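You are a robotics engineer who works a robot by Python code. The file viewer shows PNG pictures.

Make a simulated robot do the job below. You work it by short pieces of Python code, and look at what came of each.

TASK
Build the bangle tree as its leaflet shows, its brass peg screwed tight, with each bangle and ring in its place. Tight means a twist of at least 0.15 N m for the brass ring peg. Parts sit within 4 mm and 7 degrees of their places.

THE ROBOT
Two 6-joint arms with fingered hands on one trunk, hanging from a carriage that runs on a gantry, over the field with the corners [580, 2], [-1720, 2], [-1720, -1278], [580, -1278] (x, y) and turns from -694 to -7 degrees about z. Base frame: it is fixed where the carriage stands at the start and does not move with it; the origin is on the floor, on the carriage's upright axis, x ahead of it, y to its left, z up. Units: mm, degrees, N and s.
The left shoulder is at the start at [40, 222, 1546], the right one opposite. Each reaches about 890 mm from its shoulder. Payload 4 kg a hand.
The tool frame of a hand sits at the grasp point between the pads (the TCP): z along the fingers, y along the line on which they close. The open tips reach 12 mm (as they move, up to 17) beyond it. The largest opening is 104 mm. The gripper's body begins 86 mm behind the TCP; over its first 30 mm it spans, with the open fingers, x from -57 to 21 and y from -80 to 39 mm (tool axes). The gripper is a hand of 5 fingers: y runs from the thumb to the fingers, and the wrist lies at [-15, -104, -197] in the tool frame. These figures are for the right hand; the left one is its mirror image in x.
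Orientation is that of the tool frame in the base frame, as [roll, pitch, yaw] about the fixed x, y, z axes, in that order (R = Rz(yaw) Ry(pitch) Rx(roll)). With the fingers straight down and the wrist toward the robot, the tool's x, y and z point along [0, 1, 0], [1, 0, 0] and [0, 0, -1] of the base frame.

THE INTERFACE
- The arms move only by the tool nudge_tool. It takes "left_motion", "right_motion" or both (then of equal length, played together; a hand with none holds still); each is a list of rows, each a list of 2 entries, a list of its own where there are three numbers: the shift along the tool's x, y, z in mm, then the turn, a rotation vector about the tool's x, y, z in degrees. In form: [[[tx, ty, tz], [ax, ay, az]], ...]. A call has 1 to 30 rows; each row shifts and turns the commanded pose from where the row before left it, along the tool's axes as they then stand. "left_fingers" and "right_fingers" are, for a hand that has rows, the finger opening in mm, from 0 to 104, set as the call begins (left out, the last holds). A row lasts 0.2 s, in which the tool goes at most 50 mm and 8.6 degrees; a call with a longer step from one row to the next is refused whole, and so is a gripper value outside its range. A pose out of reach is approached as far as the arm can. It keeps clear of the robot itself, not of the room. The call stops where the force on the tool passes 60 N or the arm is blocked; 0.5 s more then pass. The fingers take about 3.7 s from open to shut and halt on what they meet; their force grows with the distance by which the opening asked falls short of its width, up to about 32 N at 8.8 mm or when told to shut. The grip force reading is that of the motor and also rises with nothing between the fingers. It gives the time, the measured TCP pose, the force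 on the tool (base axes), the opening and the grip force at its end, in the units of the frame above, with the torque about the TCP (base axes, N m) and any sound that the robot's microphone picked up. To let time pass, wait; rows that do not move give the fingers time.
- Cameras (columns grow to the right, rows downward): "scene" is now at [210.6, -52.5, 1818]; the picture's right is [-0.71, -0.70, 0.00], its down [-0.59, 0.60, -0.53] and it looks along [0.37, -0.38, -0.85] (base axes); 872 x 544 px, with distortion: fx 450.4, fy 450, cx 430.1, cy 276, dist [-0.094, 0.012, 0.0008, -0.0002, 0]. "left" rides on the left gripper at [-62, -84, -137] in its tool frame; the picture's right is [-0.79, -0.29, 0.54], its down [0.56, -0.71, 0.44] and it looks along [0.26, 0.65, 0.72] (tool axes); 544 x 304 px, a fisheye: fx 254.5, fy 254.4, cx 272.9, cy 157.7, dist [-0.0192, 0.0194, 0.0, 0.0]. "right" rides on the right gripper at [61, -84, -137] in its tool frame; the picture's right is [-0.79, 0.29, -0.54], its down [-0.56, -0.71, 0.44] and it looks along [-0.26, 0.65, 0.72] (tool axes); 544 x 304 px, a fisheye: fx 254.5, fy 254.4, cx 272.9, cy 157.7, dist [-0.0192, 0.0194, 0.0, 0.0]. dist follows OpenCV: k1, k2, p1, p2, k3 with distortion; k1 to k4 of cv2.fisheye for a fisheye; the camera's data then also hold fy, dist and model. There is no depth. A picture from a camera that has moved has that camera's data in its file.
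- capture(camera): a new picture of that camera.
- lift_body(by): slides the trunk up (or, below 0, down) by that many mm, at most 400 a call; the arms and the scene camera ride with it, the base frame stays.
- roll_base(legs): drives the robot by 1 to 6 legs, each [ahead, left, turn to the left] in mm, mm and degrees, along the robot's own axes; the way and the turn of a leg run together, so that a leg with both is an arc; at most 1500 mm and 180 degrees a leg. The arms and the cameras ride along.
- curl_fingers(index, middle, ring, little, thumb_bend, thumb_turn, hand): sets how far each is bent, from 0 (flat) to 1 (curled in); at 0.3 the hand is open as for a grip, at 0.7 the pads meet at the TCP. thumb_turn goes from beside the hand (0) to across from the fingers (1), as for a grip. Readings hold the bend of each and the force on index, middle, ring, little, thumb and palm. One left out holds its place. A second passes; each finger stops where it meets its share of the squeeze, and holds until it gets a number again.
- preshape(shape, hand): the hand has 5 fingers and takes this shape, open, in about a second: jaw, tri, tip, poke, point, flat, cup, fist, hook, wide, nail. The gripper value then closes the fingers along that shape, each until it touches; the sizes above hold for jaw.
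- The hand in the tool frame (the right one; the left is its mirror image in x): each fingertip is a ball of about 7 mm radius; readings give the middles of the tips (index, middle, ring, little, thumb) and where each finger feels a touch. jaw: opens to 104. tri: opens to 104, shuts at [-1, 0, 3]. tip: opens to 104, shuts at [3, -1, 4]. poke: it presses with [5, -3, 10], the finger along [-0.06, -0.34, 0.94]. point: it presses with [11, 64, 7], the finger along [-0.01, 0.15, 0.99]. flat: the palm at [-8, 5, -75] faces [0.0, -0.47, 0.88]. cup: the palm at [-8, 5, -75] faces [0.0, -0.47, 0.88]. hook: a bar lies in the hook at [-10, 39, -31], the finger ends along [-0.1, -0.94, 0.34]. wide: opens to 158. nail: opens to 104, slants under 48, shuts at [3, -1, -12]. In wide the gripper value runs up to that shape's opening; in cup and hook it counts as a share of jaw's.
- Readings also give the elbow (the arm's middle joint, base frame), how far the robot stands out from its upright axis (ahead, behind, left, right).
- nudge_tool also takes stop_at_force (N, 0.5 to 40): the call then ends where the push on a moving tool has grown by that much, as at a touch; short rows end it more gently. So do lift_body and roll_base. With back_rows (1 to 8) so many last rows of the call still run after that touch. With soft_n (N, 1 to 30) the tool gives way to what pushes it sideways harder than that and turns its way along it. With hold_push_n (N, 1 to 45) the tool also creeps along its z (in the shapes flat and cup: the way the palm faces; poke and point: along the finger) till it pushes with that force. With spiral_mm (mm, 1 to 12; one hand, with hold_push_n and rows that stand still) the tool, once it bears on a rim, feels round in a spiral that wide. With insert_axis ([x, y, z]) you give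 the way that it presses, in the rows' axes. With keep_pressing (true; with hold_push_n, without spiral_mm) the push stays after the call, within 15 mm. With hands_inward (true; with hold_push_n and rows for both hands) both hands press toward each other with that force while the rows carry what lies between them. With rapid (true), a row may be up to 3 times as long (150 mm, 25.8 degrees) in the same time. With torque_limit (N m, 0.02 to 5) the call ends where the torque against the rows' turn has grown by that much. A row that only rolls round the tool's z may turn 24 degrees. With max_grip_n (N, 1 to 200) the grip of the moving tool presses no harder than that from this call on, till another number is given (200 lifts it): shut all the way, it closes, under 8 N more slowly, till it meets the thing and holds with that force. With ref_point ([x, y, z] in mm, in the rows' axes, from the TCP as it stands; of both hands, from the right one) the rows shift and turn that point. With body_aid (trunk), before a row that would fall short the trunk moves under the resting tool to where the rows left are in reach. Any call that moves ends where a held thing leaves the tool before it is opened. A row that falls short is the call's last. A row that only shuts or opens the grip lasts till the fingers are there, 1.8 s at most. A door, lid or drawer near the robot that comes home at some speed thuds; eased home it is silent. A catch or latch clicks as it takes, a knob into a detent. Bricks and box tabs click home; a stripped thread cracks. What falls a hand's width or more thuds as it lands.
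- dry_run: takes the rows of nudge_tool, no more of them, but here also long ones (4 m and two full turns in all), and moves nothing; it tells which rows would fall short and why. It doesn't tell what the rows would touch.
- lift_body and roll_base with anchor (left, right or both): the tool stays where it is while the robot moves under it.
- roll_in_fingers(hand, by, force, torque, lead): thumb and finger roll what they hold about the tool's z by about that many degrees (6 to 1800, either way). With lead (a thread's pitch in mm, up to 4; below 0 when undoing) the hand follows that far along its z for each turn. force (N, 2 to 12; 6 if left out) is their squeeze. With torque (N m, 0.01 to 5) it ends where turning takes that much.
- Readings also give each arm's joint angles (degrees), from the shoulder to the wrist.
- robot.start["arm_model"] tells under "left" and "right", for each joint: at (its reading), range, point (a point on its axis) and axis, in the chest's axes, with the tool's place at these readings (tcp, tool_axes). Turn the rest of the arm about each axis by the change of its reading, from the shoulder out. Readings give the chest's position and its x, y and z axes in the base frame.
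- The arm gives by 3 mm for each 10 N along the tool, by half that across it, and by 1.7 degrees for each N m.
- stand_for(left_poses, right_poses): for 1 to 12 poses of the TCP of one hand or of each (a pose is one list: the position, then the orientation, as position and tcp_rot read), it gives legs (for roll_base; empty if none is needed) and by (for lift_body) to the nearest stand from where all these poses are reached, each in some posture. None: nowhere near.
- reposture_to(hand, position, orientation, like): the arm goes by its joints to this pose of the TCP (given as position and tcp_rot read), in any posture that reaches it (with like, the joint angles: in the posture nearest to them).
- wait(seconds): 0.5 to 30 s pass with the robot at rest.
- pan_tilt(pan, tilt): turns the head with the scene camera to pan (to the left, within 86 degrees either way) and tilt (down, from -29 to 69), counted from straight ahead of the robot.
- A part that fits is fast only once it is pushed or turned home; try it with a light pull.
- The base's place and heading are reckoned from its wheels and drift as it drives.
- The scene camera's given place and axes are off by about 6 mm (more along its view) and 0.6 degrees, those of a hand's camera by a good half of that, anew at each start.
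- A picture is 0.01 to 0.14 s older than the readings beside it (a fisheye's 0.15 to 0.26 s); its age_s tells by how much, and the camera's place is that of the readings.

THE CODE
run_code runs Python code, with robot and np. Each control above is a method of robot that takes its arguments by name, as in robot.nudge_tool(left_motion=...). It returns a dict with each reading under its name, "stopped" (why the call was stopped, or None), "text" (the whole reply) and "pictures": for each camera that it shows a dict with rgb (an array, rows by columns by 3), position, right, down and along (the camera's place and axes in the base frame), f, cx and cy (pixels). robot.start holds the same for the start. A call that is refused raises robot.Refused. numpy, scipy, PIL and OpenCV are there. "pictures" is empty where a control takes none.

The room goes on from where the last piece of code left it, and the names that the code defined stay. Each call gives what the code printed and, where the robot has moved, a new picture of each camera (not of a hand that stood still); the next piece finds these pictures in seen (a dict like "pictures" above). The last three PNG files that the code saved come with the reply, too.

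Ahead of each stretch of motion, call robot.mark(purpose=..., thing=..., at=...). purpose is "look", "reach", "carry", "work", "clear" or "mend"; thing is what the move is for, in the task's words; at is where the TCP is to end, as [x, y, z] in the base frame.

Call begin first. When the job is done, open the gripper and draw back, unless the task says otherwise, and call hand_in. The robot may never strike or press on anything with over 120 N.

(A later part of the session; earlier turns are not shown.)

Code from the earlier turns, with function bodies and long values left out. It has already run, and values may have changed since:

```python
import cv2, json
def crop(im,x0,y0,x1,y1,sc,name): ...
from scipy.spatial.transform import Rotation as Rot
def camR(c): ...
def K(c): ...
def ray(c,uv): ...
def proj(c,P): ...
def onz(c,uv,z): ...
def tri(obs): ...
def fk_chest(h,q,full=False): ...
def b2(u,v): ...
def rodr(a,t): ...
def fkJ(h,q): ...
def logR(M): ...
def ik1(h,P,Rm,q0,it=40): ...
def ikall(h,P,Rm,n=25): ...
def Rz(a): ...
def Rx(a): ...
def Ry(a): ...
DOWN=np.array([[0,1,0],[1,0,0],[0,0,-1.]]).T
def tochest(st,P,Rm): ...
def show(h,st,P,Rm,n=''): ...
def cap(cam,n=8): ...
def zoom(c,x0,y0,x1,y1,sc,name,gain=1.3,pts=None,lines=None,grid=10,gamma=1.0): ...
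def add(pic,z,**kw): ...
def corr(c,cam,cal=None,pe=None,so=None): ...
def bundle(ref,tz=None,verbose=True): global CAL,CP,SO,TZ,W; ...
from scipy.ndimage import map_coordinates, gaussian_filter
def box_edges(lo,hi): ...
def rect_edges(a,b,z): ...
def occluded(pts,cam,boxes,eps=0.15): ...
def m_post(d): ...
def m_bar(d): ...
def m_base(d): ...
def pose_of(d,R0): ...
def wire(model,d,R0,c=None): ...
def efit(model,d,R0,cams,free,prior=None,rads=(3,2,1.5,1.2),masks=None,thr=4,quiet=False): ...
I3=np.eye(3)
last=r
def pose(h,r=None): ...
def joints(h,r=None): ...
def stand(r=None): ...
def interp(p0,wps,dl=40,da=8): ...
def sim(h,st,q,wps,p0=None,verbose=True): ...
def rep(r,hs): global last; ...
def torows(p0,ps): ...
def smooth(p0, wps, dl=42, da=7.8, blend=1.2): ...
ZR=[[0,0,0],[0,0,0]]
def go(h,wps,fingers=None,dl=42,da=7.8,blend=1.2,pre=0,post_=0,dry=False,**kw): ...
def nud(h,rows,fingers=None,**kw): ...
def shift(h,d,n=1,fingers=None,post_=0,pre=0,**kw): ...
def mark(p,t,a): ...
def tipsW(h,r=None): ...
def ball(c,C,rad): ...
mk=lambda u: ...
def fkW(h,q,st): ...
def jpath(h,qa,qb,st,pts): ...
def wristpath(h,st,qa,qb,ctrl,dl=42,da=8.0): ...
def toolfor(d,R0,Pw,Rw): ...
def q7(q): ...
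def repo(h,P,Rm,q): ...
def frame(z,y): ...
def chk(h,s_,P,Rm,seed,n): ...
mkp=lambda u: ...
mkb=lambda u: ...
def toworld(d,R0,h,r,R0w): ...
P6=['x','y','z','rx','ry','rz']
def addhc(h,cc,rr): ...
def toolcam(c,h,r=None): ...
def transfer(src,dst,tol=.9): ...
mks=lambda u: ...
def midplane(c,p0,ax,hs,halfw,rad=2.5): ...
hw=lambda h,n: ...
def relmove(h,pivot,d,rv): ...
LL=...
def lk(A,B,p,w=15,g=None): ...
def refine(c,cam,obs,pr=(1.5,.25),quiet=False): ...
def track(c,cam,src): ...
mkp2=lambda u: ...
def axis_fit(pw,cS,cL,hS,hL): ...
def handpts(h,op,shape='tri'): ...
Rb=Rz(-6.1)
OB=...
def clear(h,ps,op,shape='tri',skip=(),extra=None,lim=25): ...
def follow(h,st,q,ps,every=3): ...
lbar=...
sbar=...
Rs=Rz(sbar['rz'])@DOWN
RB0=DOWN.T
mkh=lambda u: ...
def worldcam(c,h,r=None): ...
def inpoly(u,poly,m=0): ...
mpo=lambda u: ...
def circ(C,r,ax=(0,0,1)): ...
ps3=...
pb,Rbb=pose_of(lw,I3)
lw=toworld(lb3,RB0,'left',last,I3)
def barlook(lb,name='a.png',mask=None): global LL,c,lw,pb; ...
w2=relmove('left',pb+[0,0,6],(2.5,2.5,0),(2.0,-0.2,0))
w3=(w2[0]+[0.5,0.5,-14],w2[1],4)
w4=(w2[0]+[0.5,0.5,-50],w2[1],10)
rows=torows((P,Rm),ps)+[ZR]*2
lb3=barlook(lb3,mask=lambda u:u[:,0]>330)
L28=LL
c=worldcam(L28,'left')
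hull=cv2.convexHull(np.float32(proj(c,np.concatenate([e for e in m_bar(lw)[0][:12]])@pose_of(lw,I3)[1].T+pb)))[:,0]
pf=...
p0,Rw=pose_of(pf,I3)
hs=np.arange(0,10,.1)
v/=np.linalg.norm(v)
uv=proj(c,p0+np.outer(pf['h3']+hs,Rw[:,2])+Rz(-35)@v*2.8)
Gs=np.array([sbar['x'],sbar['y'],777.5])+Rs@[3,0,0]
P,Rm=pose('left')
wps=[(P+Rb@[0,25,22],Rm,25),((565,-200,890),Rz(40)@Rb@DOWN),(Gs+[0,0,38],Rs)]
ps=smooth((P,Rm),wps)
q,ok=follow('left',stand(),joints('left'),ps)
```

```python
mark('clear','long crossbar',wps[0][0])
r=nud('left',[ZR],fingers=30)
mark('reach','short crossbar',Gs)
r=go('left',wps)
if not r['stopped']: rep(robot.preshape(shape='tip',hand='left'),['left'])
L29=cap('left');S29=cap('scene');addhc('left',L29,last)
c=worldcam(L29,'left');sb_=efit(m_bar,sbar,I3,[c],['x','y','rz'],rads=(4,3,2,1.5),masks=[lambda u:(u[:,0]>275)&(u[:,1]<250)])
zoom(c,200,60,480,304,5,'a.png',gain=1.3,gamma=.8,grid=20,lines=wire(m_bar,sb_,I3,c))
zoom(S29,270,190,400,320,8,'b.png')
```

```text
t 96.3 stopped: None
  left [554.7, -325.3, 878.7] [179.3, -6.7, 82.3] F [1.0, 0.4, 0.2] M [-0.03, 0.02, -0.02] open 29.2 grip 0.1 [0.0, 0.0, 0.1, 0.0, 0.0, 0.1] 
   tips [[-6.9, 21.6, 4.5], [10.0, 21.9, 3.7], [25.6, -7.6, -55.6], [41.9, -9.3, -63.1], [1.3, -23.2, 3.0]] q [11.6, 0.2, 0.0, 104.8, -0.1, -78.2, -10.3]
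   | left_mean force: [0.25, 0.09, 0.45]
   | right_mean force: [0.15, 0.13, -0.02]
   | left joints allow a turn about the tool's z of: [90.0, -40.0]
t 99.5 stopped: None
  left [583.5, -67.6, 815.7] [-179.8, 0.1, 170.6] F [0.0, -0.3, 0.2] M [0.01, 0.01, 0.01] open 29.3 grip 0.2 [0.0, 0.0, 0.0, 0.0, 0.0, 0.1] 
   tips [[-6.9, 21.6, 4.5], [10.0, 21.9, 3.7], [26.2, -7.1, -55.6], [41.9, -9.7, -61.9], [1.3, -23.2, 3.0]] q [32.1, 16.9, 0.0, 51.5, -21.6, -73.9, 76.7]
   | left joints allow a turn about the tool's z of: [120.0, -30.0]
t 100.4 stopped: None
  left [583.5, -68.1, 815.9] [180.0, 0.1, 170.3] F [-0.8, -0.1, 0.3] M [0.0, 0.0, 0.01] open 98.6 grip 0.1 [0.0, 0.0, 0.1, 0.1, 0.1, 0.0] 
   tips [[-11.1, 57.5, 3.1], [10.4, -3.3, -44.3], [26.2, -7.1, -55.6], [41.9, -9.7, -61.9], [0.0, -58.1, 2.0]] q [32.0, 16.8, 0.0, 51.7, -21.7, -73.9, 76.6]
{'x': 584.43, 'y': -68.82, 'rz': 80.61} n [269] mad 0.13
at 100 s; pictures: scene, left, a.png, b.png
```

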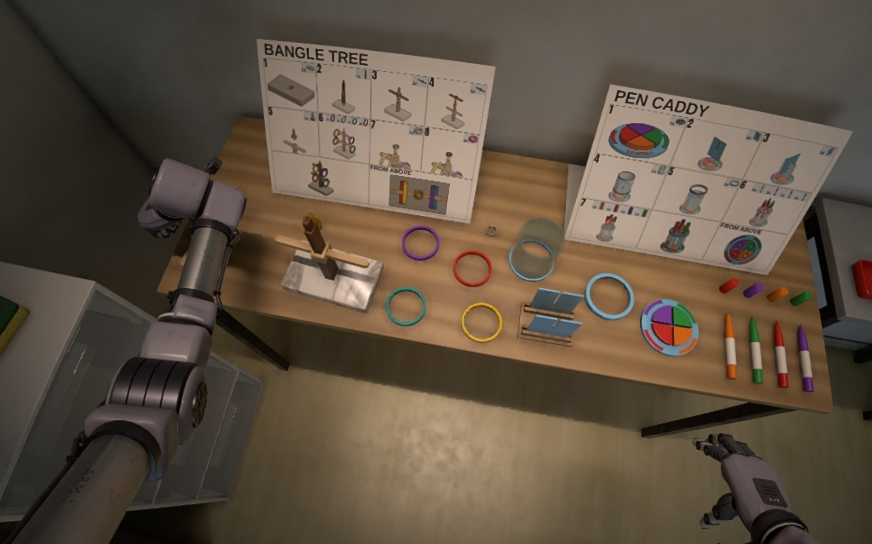

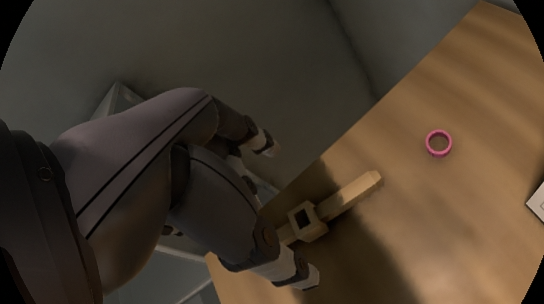

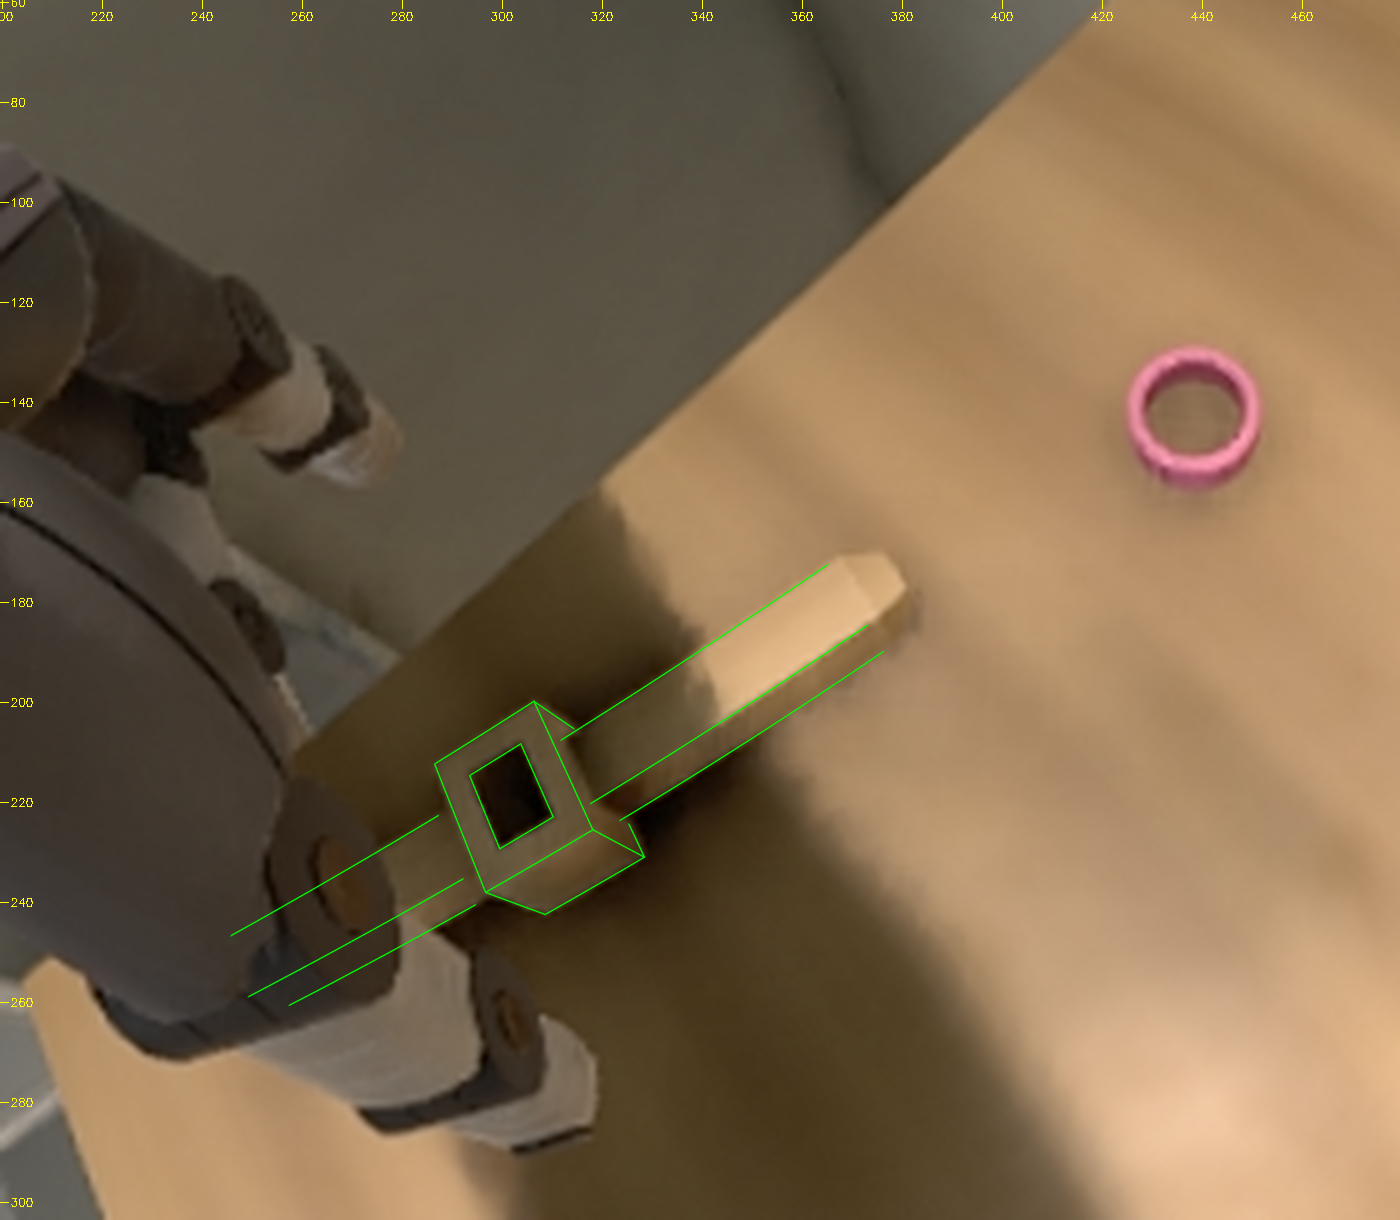

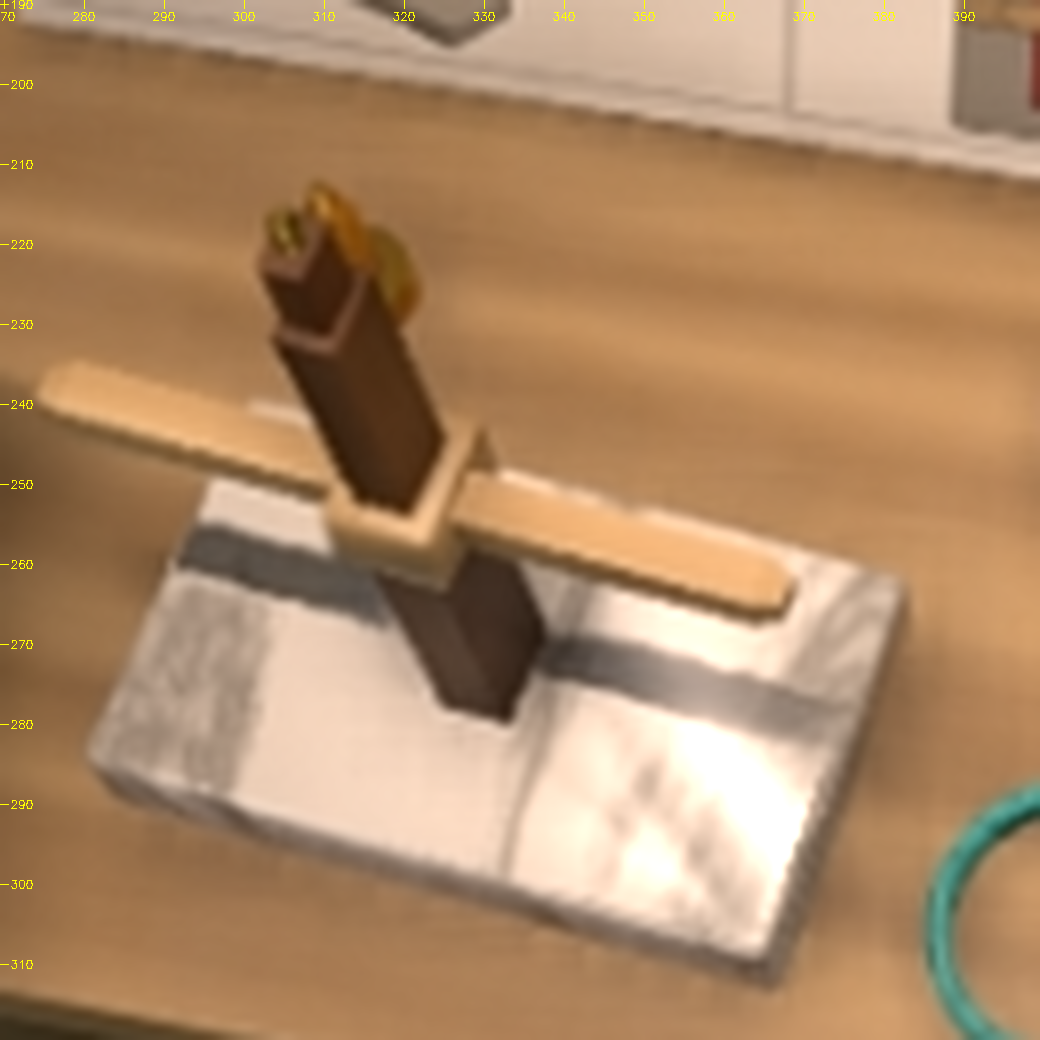

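```python
rL29=last
Gs=np.array([585.0,-68.9,778.5])+Rs@[3.7,0.7,0]
mark('reach','short crossbar',Gs)
r=go('left',[(Gs,Rs)],dl=4.5,blend=.5,fingers=36,stop_at_force=5)
if not r['stopped']:
    nud('left',[ZR]*2,fingers=0,max_grip_n=14)
L30=cap('left');tc=toolcam(L30,'left');rL30=last
mk2=lambda u:(u[:,0]>300)|((u[:,0]>257)&(u[:,1]<210))
sb=efit(m_bar,dict(sbar,x=-3.7,y=-.7,z=16.7,rx=0,ry=0,rz=0),RB0,[tc],P6,rads=(7,5,4,3,2,1.5,1.2),masks=[mk2])
zoom(tc,230,100,400,260,7,'a.png',gain=1.4,gamma=.7,lines=wire(m_bar,sb,RB0,tc))
```

```text
t 102.7 stopped: None
  left [580.9, -67.9, 778.0] [-179.9, 0.1, 170.9] F [0.5, -0.2, -0.1] M [0.02, 0.02, 0.03] open 35.9 grip 0.1 [0.0, 0.0, 0.0, 0.1, 0.1, 0.0] 
   tips [[-7.5, 24.5, 4.5], [9.9, -4.0, -46.7], [26.2, -7.1, -55.6], [41.9, -9.7, -61.9], [-0.4, -25.8, 2.6]] q [33.3, 16.0, 0.0, 42.4, -23.7, -66.9, 80.6]
   | left joints allow a turn about the tool's z of: [110.0, -20.0]
t 104.4 stopped: None
  left [580.9, -67.7, 778.2] [-179.9, 0.1, 170.9] F [-0.4, -1.3, -0.2] M [-0.02, 0.01, -0.03] open 18.9 grip 14.1 [12.5, 0.0, 0.0, 0.0, 12.4, 0.0] 
   tips [[-6.5, 15.1, 3.9], [10.0, -3.2, -54.0], [25.8, -6.7, -63.5], [41.6, -10.0, -68.2], [1.4, -17.6, 2.5]] q [33.3, 16.0, 0.0, 42.5, -23.8, -66.9, 80.7]
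   | left_mean force: [-0.17, 0.16, 0.06]
   | left_touch: [[-5.9, 10.3, 4.2], -, -, -, [1.5, -13.5, 3.3]]
   | right_mean force: [0.02, 0.14, 0.04]
   | left joints allow a turn about the tool's z of: [110.0, -20.0]
{'x': -7.36, 'y': -20.13, 'z': -4.69, 'rx': 52.37, 'ry': 7.43, 'rz': -8.23} n [115] mad 0.32
at 104 s; pictures: scene, left, a.png
```

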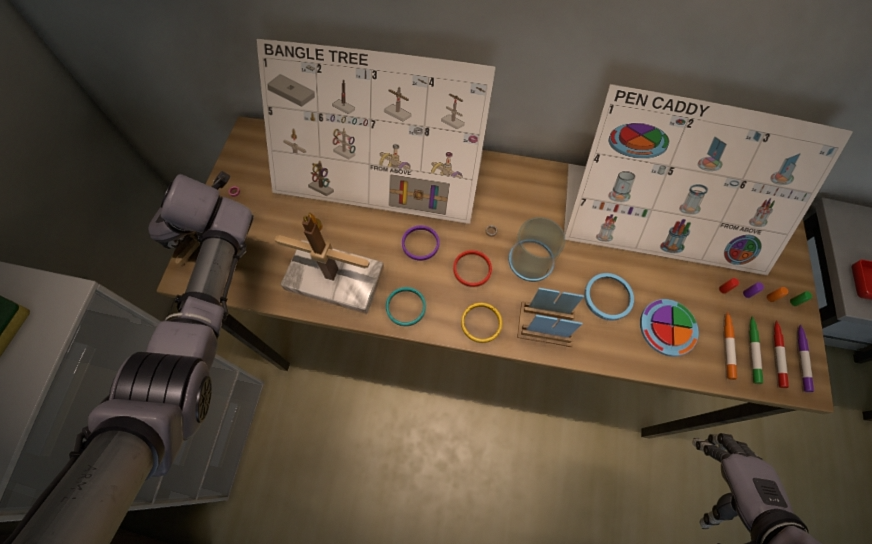

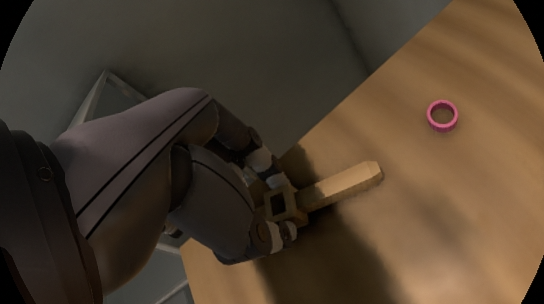

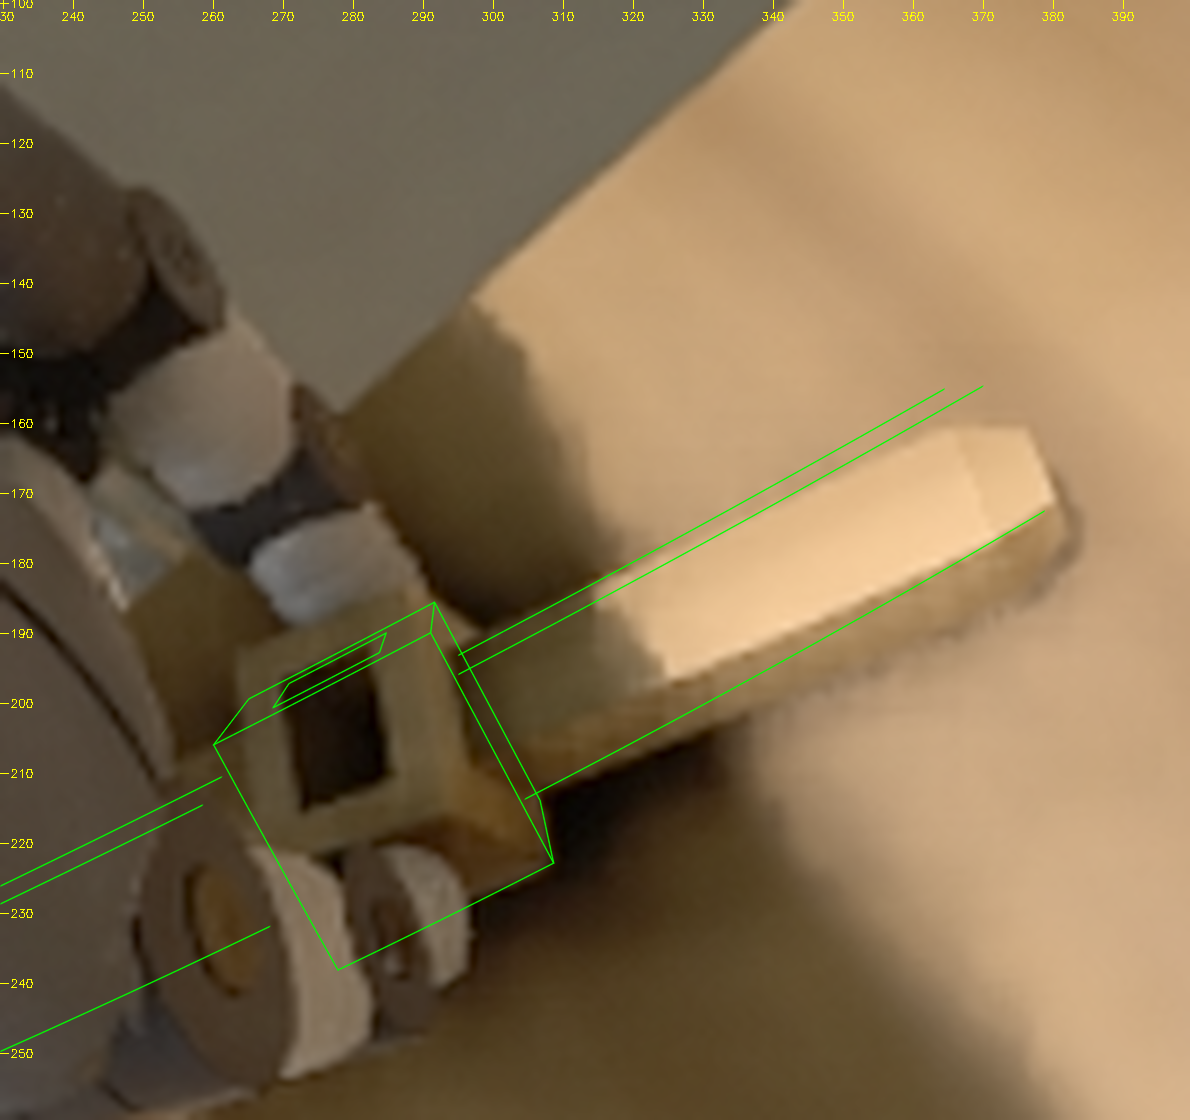

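```python
mk2=lambda u:(u[:,0]>299)|((u[:,0]>260)&(u[:,1]<218))
sb=efit(m_bar,dict(sbar,x=-3.7,y=-2,z=16.4,rx=0,ry=0,rz=11),RB0,[tc],['x','y','rz'],rads=(5,4,3,2,1.5,1.2),masks=[mk2],thr=3)
sb=efit(m_bar,sb,RB0,[tc],P6,rads=(1.5,1.2),masks=[mk2],thr=3)
zoom(tc,230,100,400,260,7,'a.png',gain=1.4,gamma=.7,lines=wire(m_bar,sb,RB0,tc))
T=toolfor(sb,RB0,(550.4,-360.9,992),Rb);print(T[0],Rot.from_matrix(T[1]).as_euler('xyz',degrees=True))
P,Rm=pose('left')
wps=[(P+[0,0,40],Rm,30),((555,-190,975),Rz(-45)@Rm),(T[0]+[0,75,12],Rz(10)@T[1]),(T[0],T[1],30)]
ps=smooth((P,Rm),wps);barS=[(x,0,5,9) for x in range(-65,65,10)]
q,ok=follow('left',stand(),joints('left'),ps);clear('left',ps[1:],24,'tip',skip=['sbar'],extra=barS)
go('left',wps+[(T[0]+[-10,-8,-15],T[1])],dry=True)
```

```text
{'x': -2.59, 'y': -0.74, 'rz': 11.22} n [254] mad 0.17
{'x': -2.77, 'y': -1.51, 'z': 15.1, 'rx': 0.1, 'ry': 1.16, 'rz': 10.67} n [264] mad 0.16
[ 551.64 -357.72 1007.04] [179.9    1.16  94.56]
end [  23.   -7.  115.   -8. -101.    1.] min [  20.   -7.   46.  -23. -102.    1.] max [ 33.  17. 115.  -2. -69.  79.] err 0.000 sv 0.26 maxstep 12
clearance 13 rows {'post': (6.9, 12, [5.0, 0.0, 5.0])}
15 every row is in reach
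left fingertips at the last pose, as now bent (base frame): [[557.0, -372.0, 988.0], [538.0, -355.0, 1045.0], [533.0, -340.0, 1054.0], [528.0, -324.0, 1059.0], [524.0, -366.0, 988.0]]
at 104 s; pictures: scene, a.png
```

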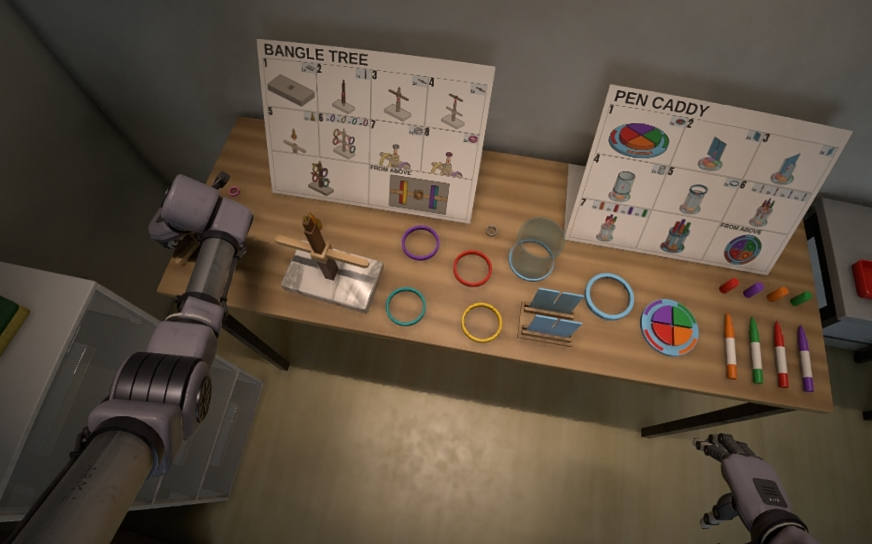

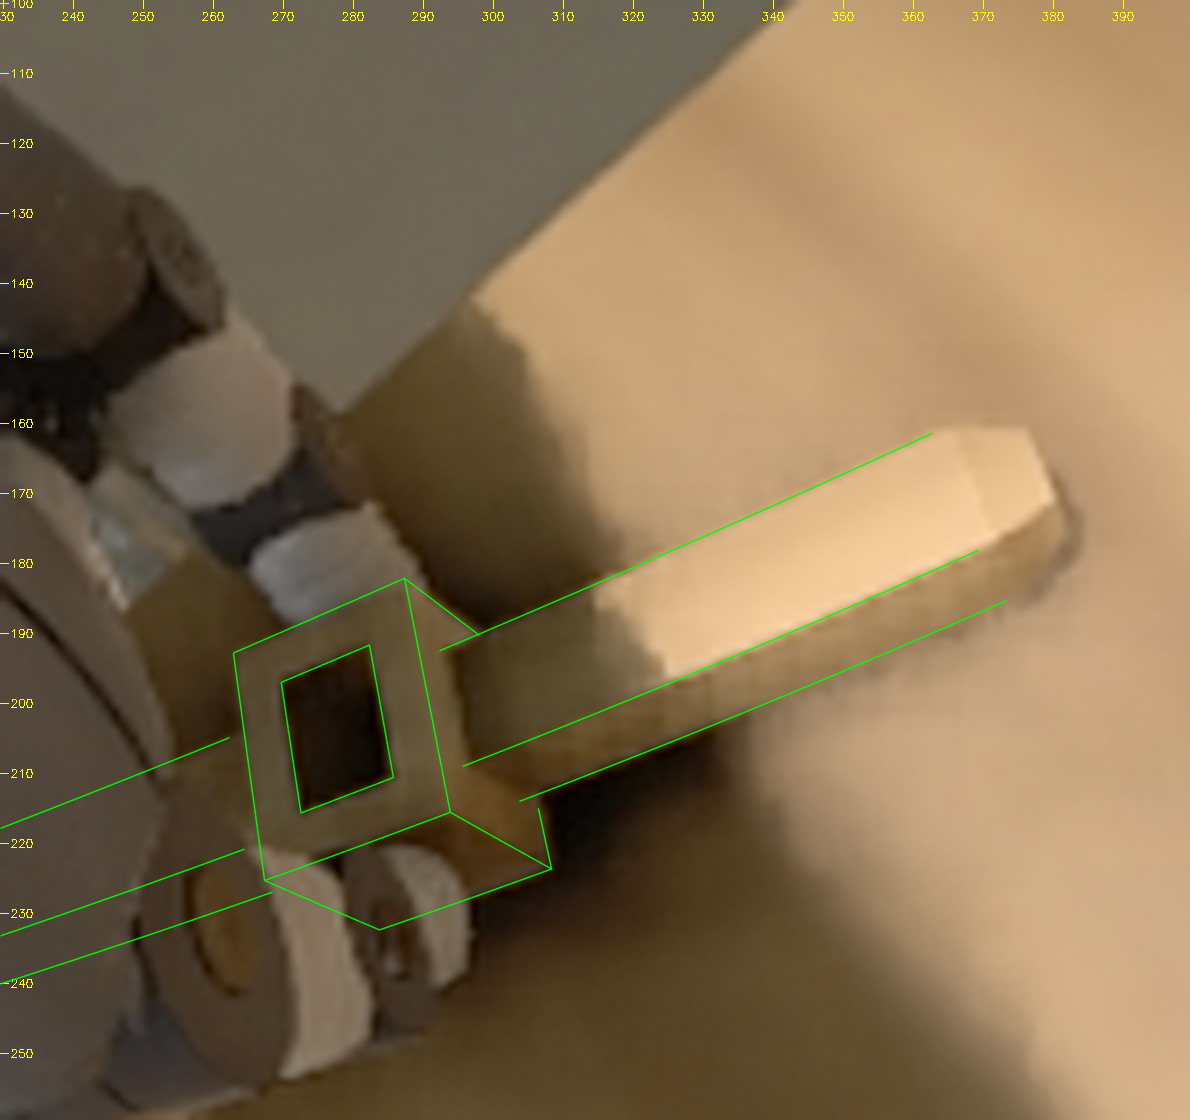

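```python
T=toolfor(sb,RB0,(550.4,-360.9,999),Rb)
wps=[(P+[0,0,40],Rm,30),((555,-190,975),Rz(-45)@Rm),(T[0]+[0,75,6],Rz(10)@T[1]),(T[0],T[1],30)]
mark('carry','short crossbar',T[0])
go('left',wps,post_=2)
def hullof(c,w):
    pb,Rbb=pose_of(w,I3);return cv2.convexHull(np.float32(proj(c,np.concatenate([e for e in m_bar(w)[0][:12]])@Rbb.T+pb)))[:,0]
postd=dict(pf,a1=25,b1=17,a2=18.9,b2=13,a3=12.7,b3=9.1,h1=99.5,h2=190,h3=211.3,x=550.6,y=-360.8,z=767,rx=0,ry=0,rz=-6)
def sblook(zfix=None):
    global sb,c,sw,pq,LL
    LL=cap('left',12);tc=toolcam(LL,'left');sb=efit(m_bar,sb,RB0,[tc],P6,rads=(4,3,2,1.5,1.2),masks=[mk2],thr=3,prior=dict(z=.5))
    c=worldcam(LL,'left');sw=toworld(sb,RB0,'left',last,I3);print({k:round(float(sw[k]),2) for k in P6})
    hull=hullof(c,sw);lh=hullof(c,dict(lbar,x=550.6,y=-360.8,z=866.5,rz=-6))
    pq=efit(m_post,postd,I3,[c],['x','y','rz'],rads=(4,3,2,1.5,1.2),masks=[lambda u:~inpoly(u,hull,-2)&(u[:,0]>301)&(u[:,0]<lh[:,0].min()+3)],prior=dict(rz=1.5))
    p0,Rw=pose_of(pq,I3);pb,Rbb=pose_of(sw,I3);print('post top minus hub bottom',p0+Rw[:,2]*211.3-pb)
    zoom(c,250,150,400,290,9,'a.png',gain=1.4,gamma=.7,lines=wire(m_bar,sw,I3,c)+wire(m_post,pq,I3,c));zoom(c,260,175,350,265,12,'b.png',gain=1.5,gamma=.6)
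sblook()
```

```text
t 107.7 stopped: None
  left [553.1, -357.5, 1013.4] [179.9, 0.9, 94.3] F [-0.8, -0.6, -1.2] M [-0.01, -0.01, 0.01] open 20.3 grip 14.0 [13.1, 0.0, 0.0, 0.0, 13.1, 0.0] 
   tips [[-7.1, 14.4, 3.2], [10.1, -2.2, -57.3], [27.2, -5.4, -64.6], [43.2, -7.0, -70.1], [-0.2, -19.1, 2.9]] q [24.2, -6.9, 0.0, 115.3, -8.9, -102.1, 0.4]
   | left_mean force: [0.24, -0.01, 0.04]
   | left_touch: [[-5.5, 10.1, 4.2], -, -, -, [0.3, -13.6, 2.1]]
   | right_mean force: [0.0, 0.2, -0.26]
   | left joints allow a turn about the tool's z of: [80.0, -10.0]
{'x': -3.73, 'y': -1.52, 'z': 15.36, 'rx': -0.43, 'ry': 1.36, 'rz': 6.43} n [290] mad 0.16
{'x': 551.91, 'y': -361.57, 'z': 998.1, 'rx': 0.5, 'ry': -0.49, 'rz': -2.12}
{'x': 552.44, 'y': -362.18, 'rz': -6.87} n [72] mad 0.20
post top minus hub bottom [  0.53  -0.6  -19.8 ]
at 108 s; pictures: scene, left, a.png, b.png
```

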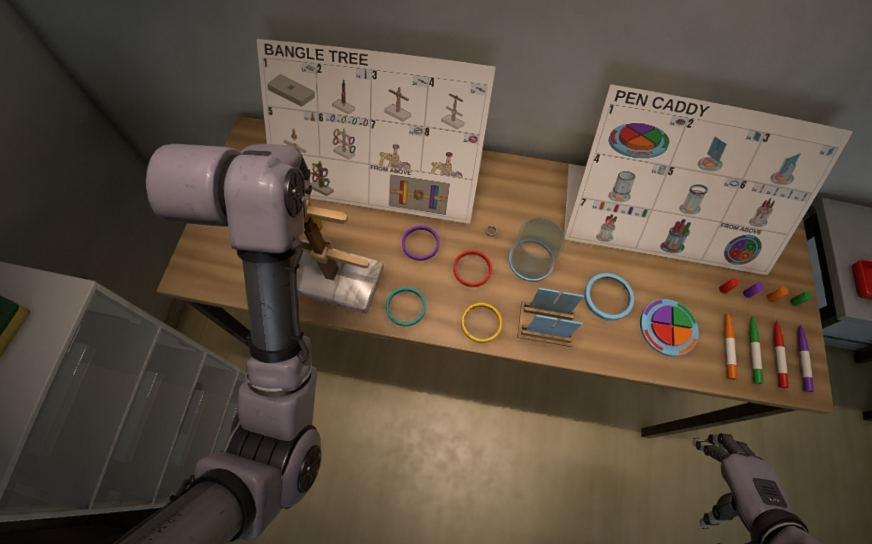

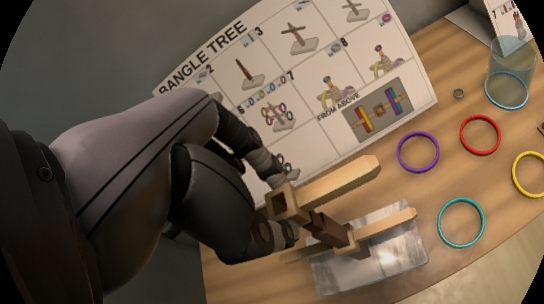

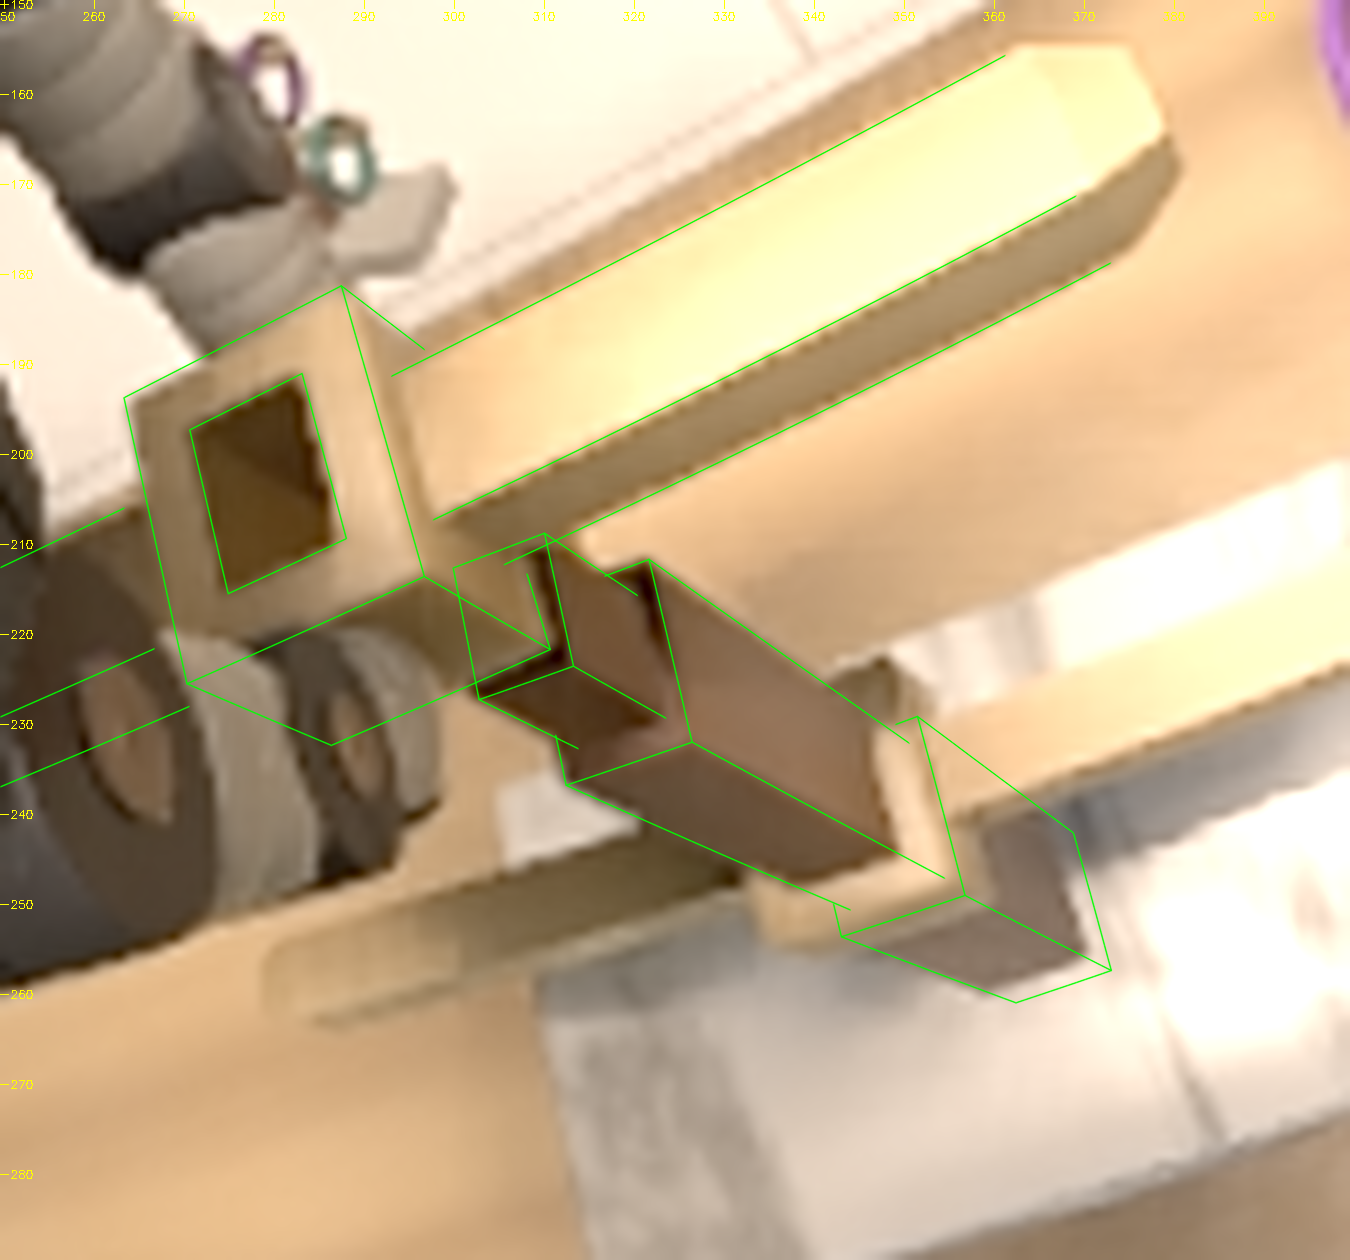

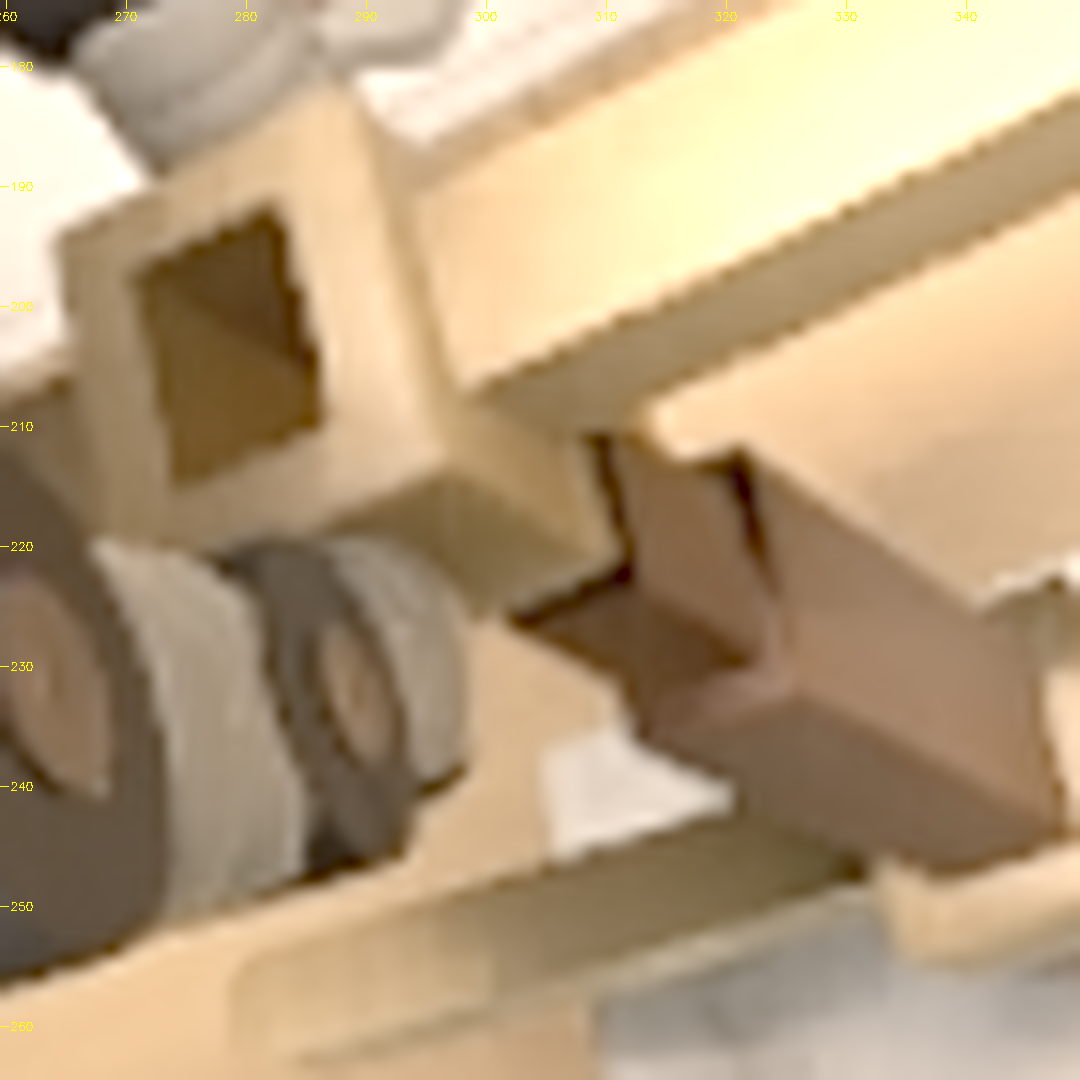

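```python
import inspect
import time
pb,_=pose_of(sw,I3)
T=relmove('left',pb,(-0.3,-1.0,-14.5),(0,0,-4.3))
mark('carry','short crossbar',T[0]-np.array([0,0,26]))
go('left',[T],dl=8,post_=2,stop_at_force=3)
sblook()
```

```text
t 109.1 stopped: None
  left [552.0, -358.6, 999.7] [179.9, 0.8, 90.3] F [0.1, -0.4, 1.0] M [0.01, 0.03, -0.01] open 20.3 grip 14.0 [13.1, 0.0, 0.1, 0.0, 13.0, 0.1] 
   tips [[-7.1, 14.4, 3.2], [10.1, -2.2, -57.3], [27.2, -5.4, -64.6], [43.2, -7.0, -70.1], [-0.2, -19.1, 2.9]] q [22.5, -5.5, 0.0, 115.2, -4.8, -100.6, -1.8]
   | left_mean force: [-0.08, -0.25, -0.06]
   | left_touch: [[-5.8, 9.8, 3.7], -, -, -, [-0.4, -14.1, 1.3]]
   | right_mean force: [0.04, 0.0, -0.04]
   | left joints allow a turn about the tool's z of: [80.0, -20.0]
{'x': -3.5, 'y': -1.46, 'z': 15.51, 'rx': -0.35, 'ry': 1.73, 'rz': 6.21} n [288] mad 0.17
{'x': 550.59, 'y': -362.32, 'z': 984.24, 'rx': 0.93, 'ry': -0.44, 'rz': -5.9}
{'x': 551.86, 'y': -361.06, 'rz': -6.48} n [46] mad 0.17
post top minus hub bottom [ 1.27  1.26 -5.94]
at 109 s; pictures: scene, left, a.png, b.png
```

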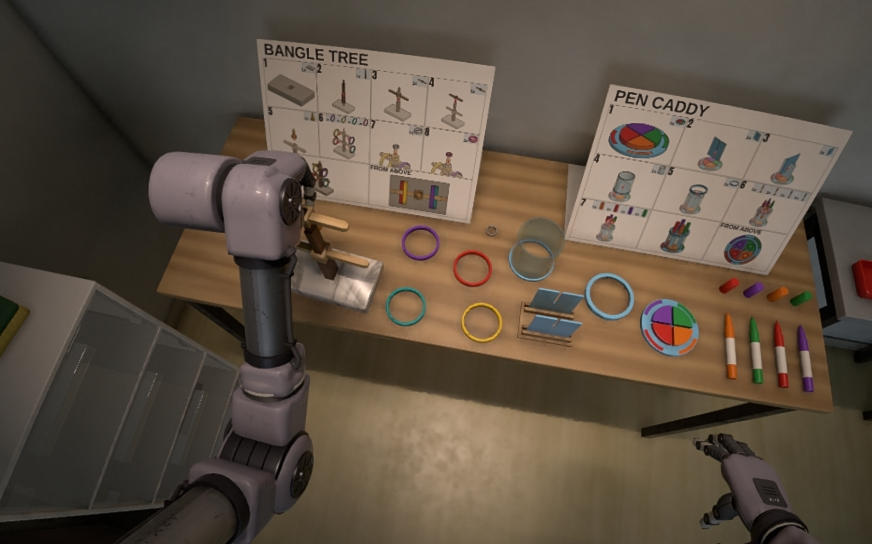

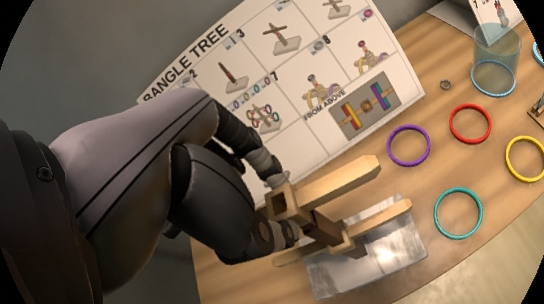

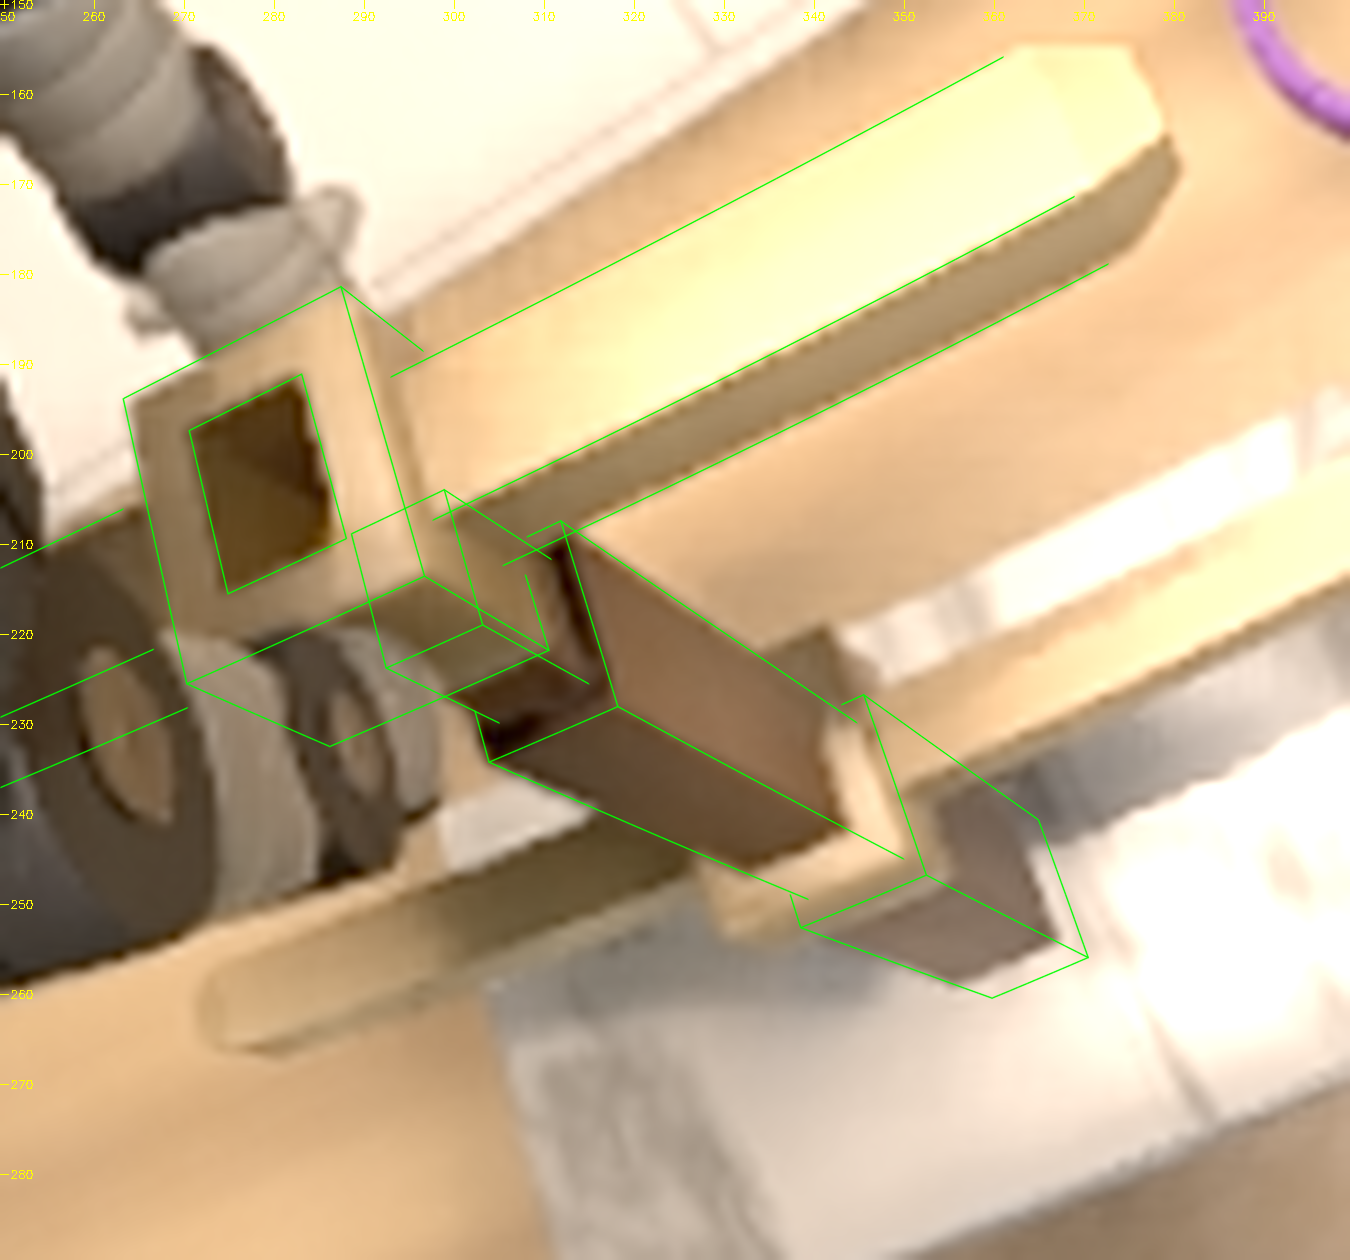

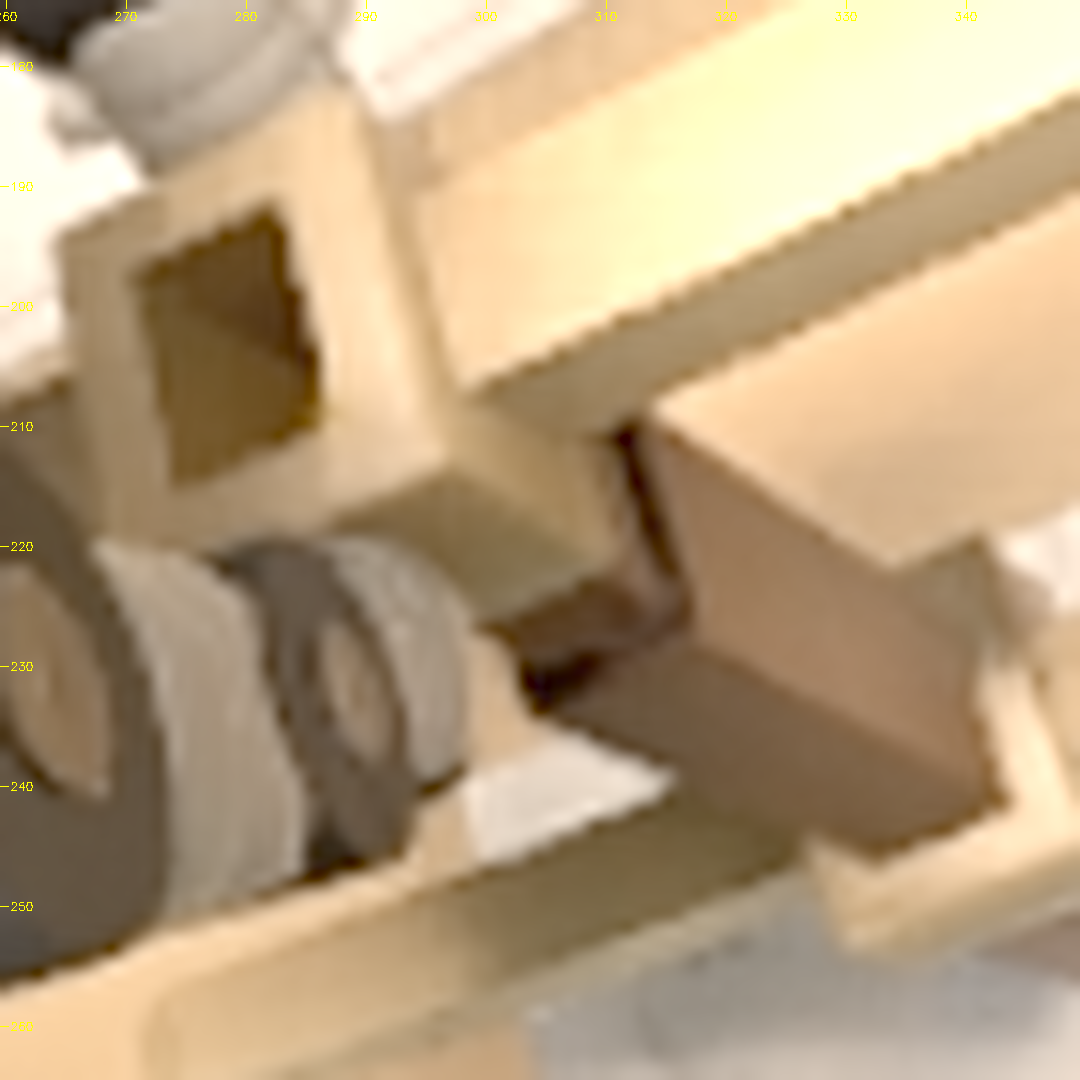

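```python
Rm=pose('left')[1]
def tv(d): return (Rm.T@np.array(d,float)).round(3).tolist()
rows=[[tv((0.3,0.7,-2.5)),tv((-0.6,0.3,-0.5))]]+[[tv((0,0,-2.5)),[0,0,0]]]*11+[ZR]*2
nud('left',rows,stop_at_force=3)
```

```text
t 112.2 stopped: stopped in row 13 (left hand): the force on the tool changed by as much as was asked; the commanded pose now lies on the row's line, as far along as the tool got
  left [551.8, -359.7, 974.5] [-179.7, 1.3, 89.8] F [0.1, 0.6, 1.7] M [0.01, 0.01, 0.03] open 19.6 grip 14.4 [13.3, 0.0, 0.1, 0.1, 13.1, 0.1] 
   tips [[-6.7, 14.6, 3.4], [10.1, -2.2, -57.3], [27.0, -4.3, -64.6], [42.6, -7.3, -70.2], [0.4, -19.0, 2.7]] q [19.9, -4.6, 0.0, 113.5, -3.1, -96.7, -1.2]
   | left_touch: [[-5.8, 11.5, 3.8], -, -, -, [-1.9, -14.1, 2.6]]
   | left joints allow a turn about the tool's z of: [80.0, -20.0]
   | stopped in row 13 (left hand): the force on the tool changed by as much as was asked; the commanded pose now lies on the row's line, as far along as the tool got
at 112 s; pictures: scene, left
```

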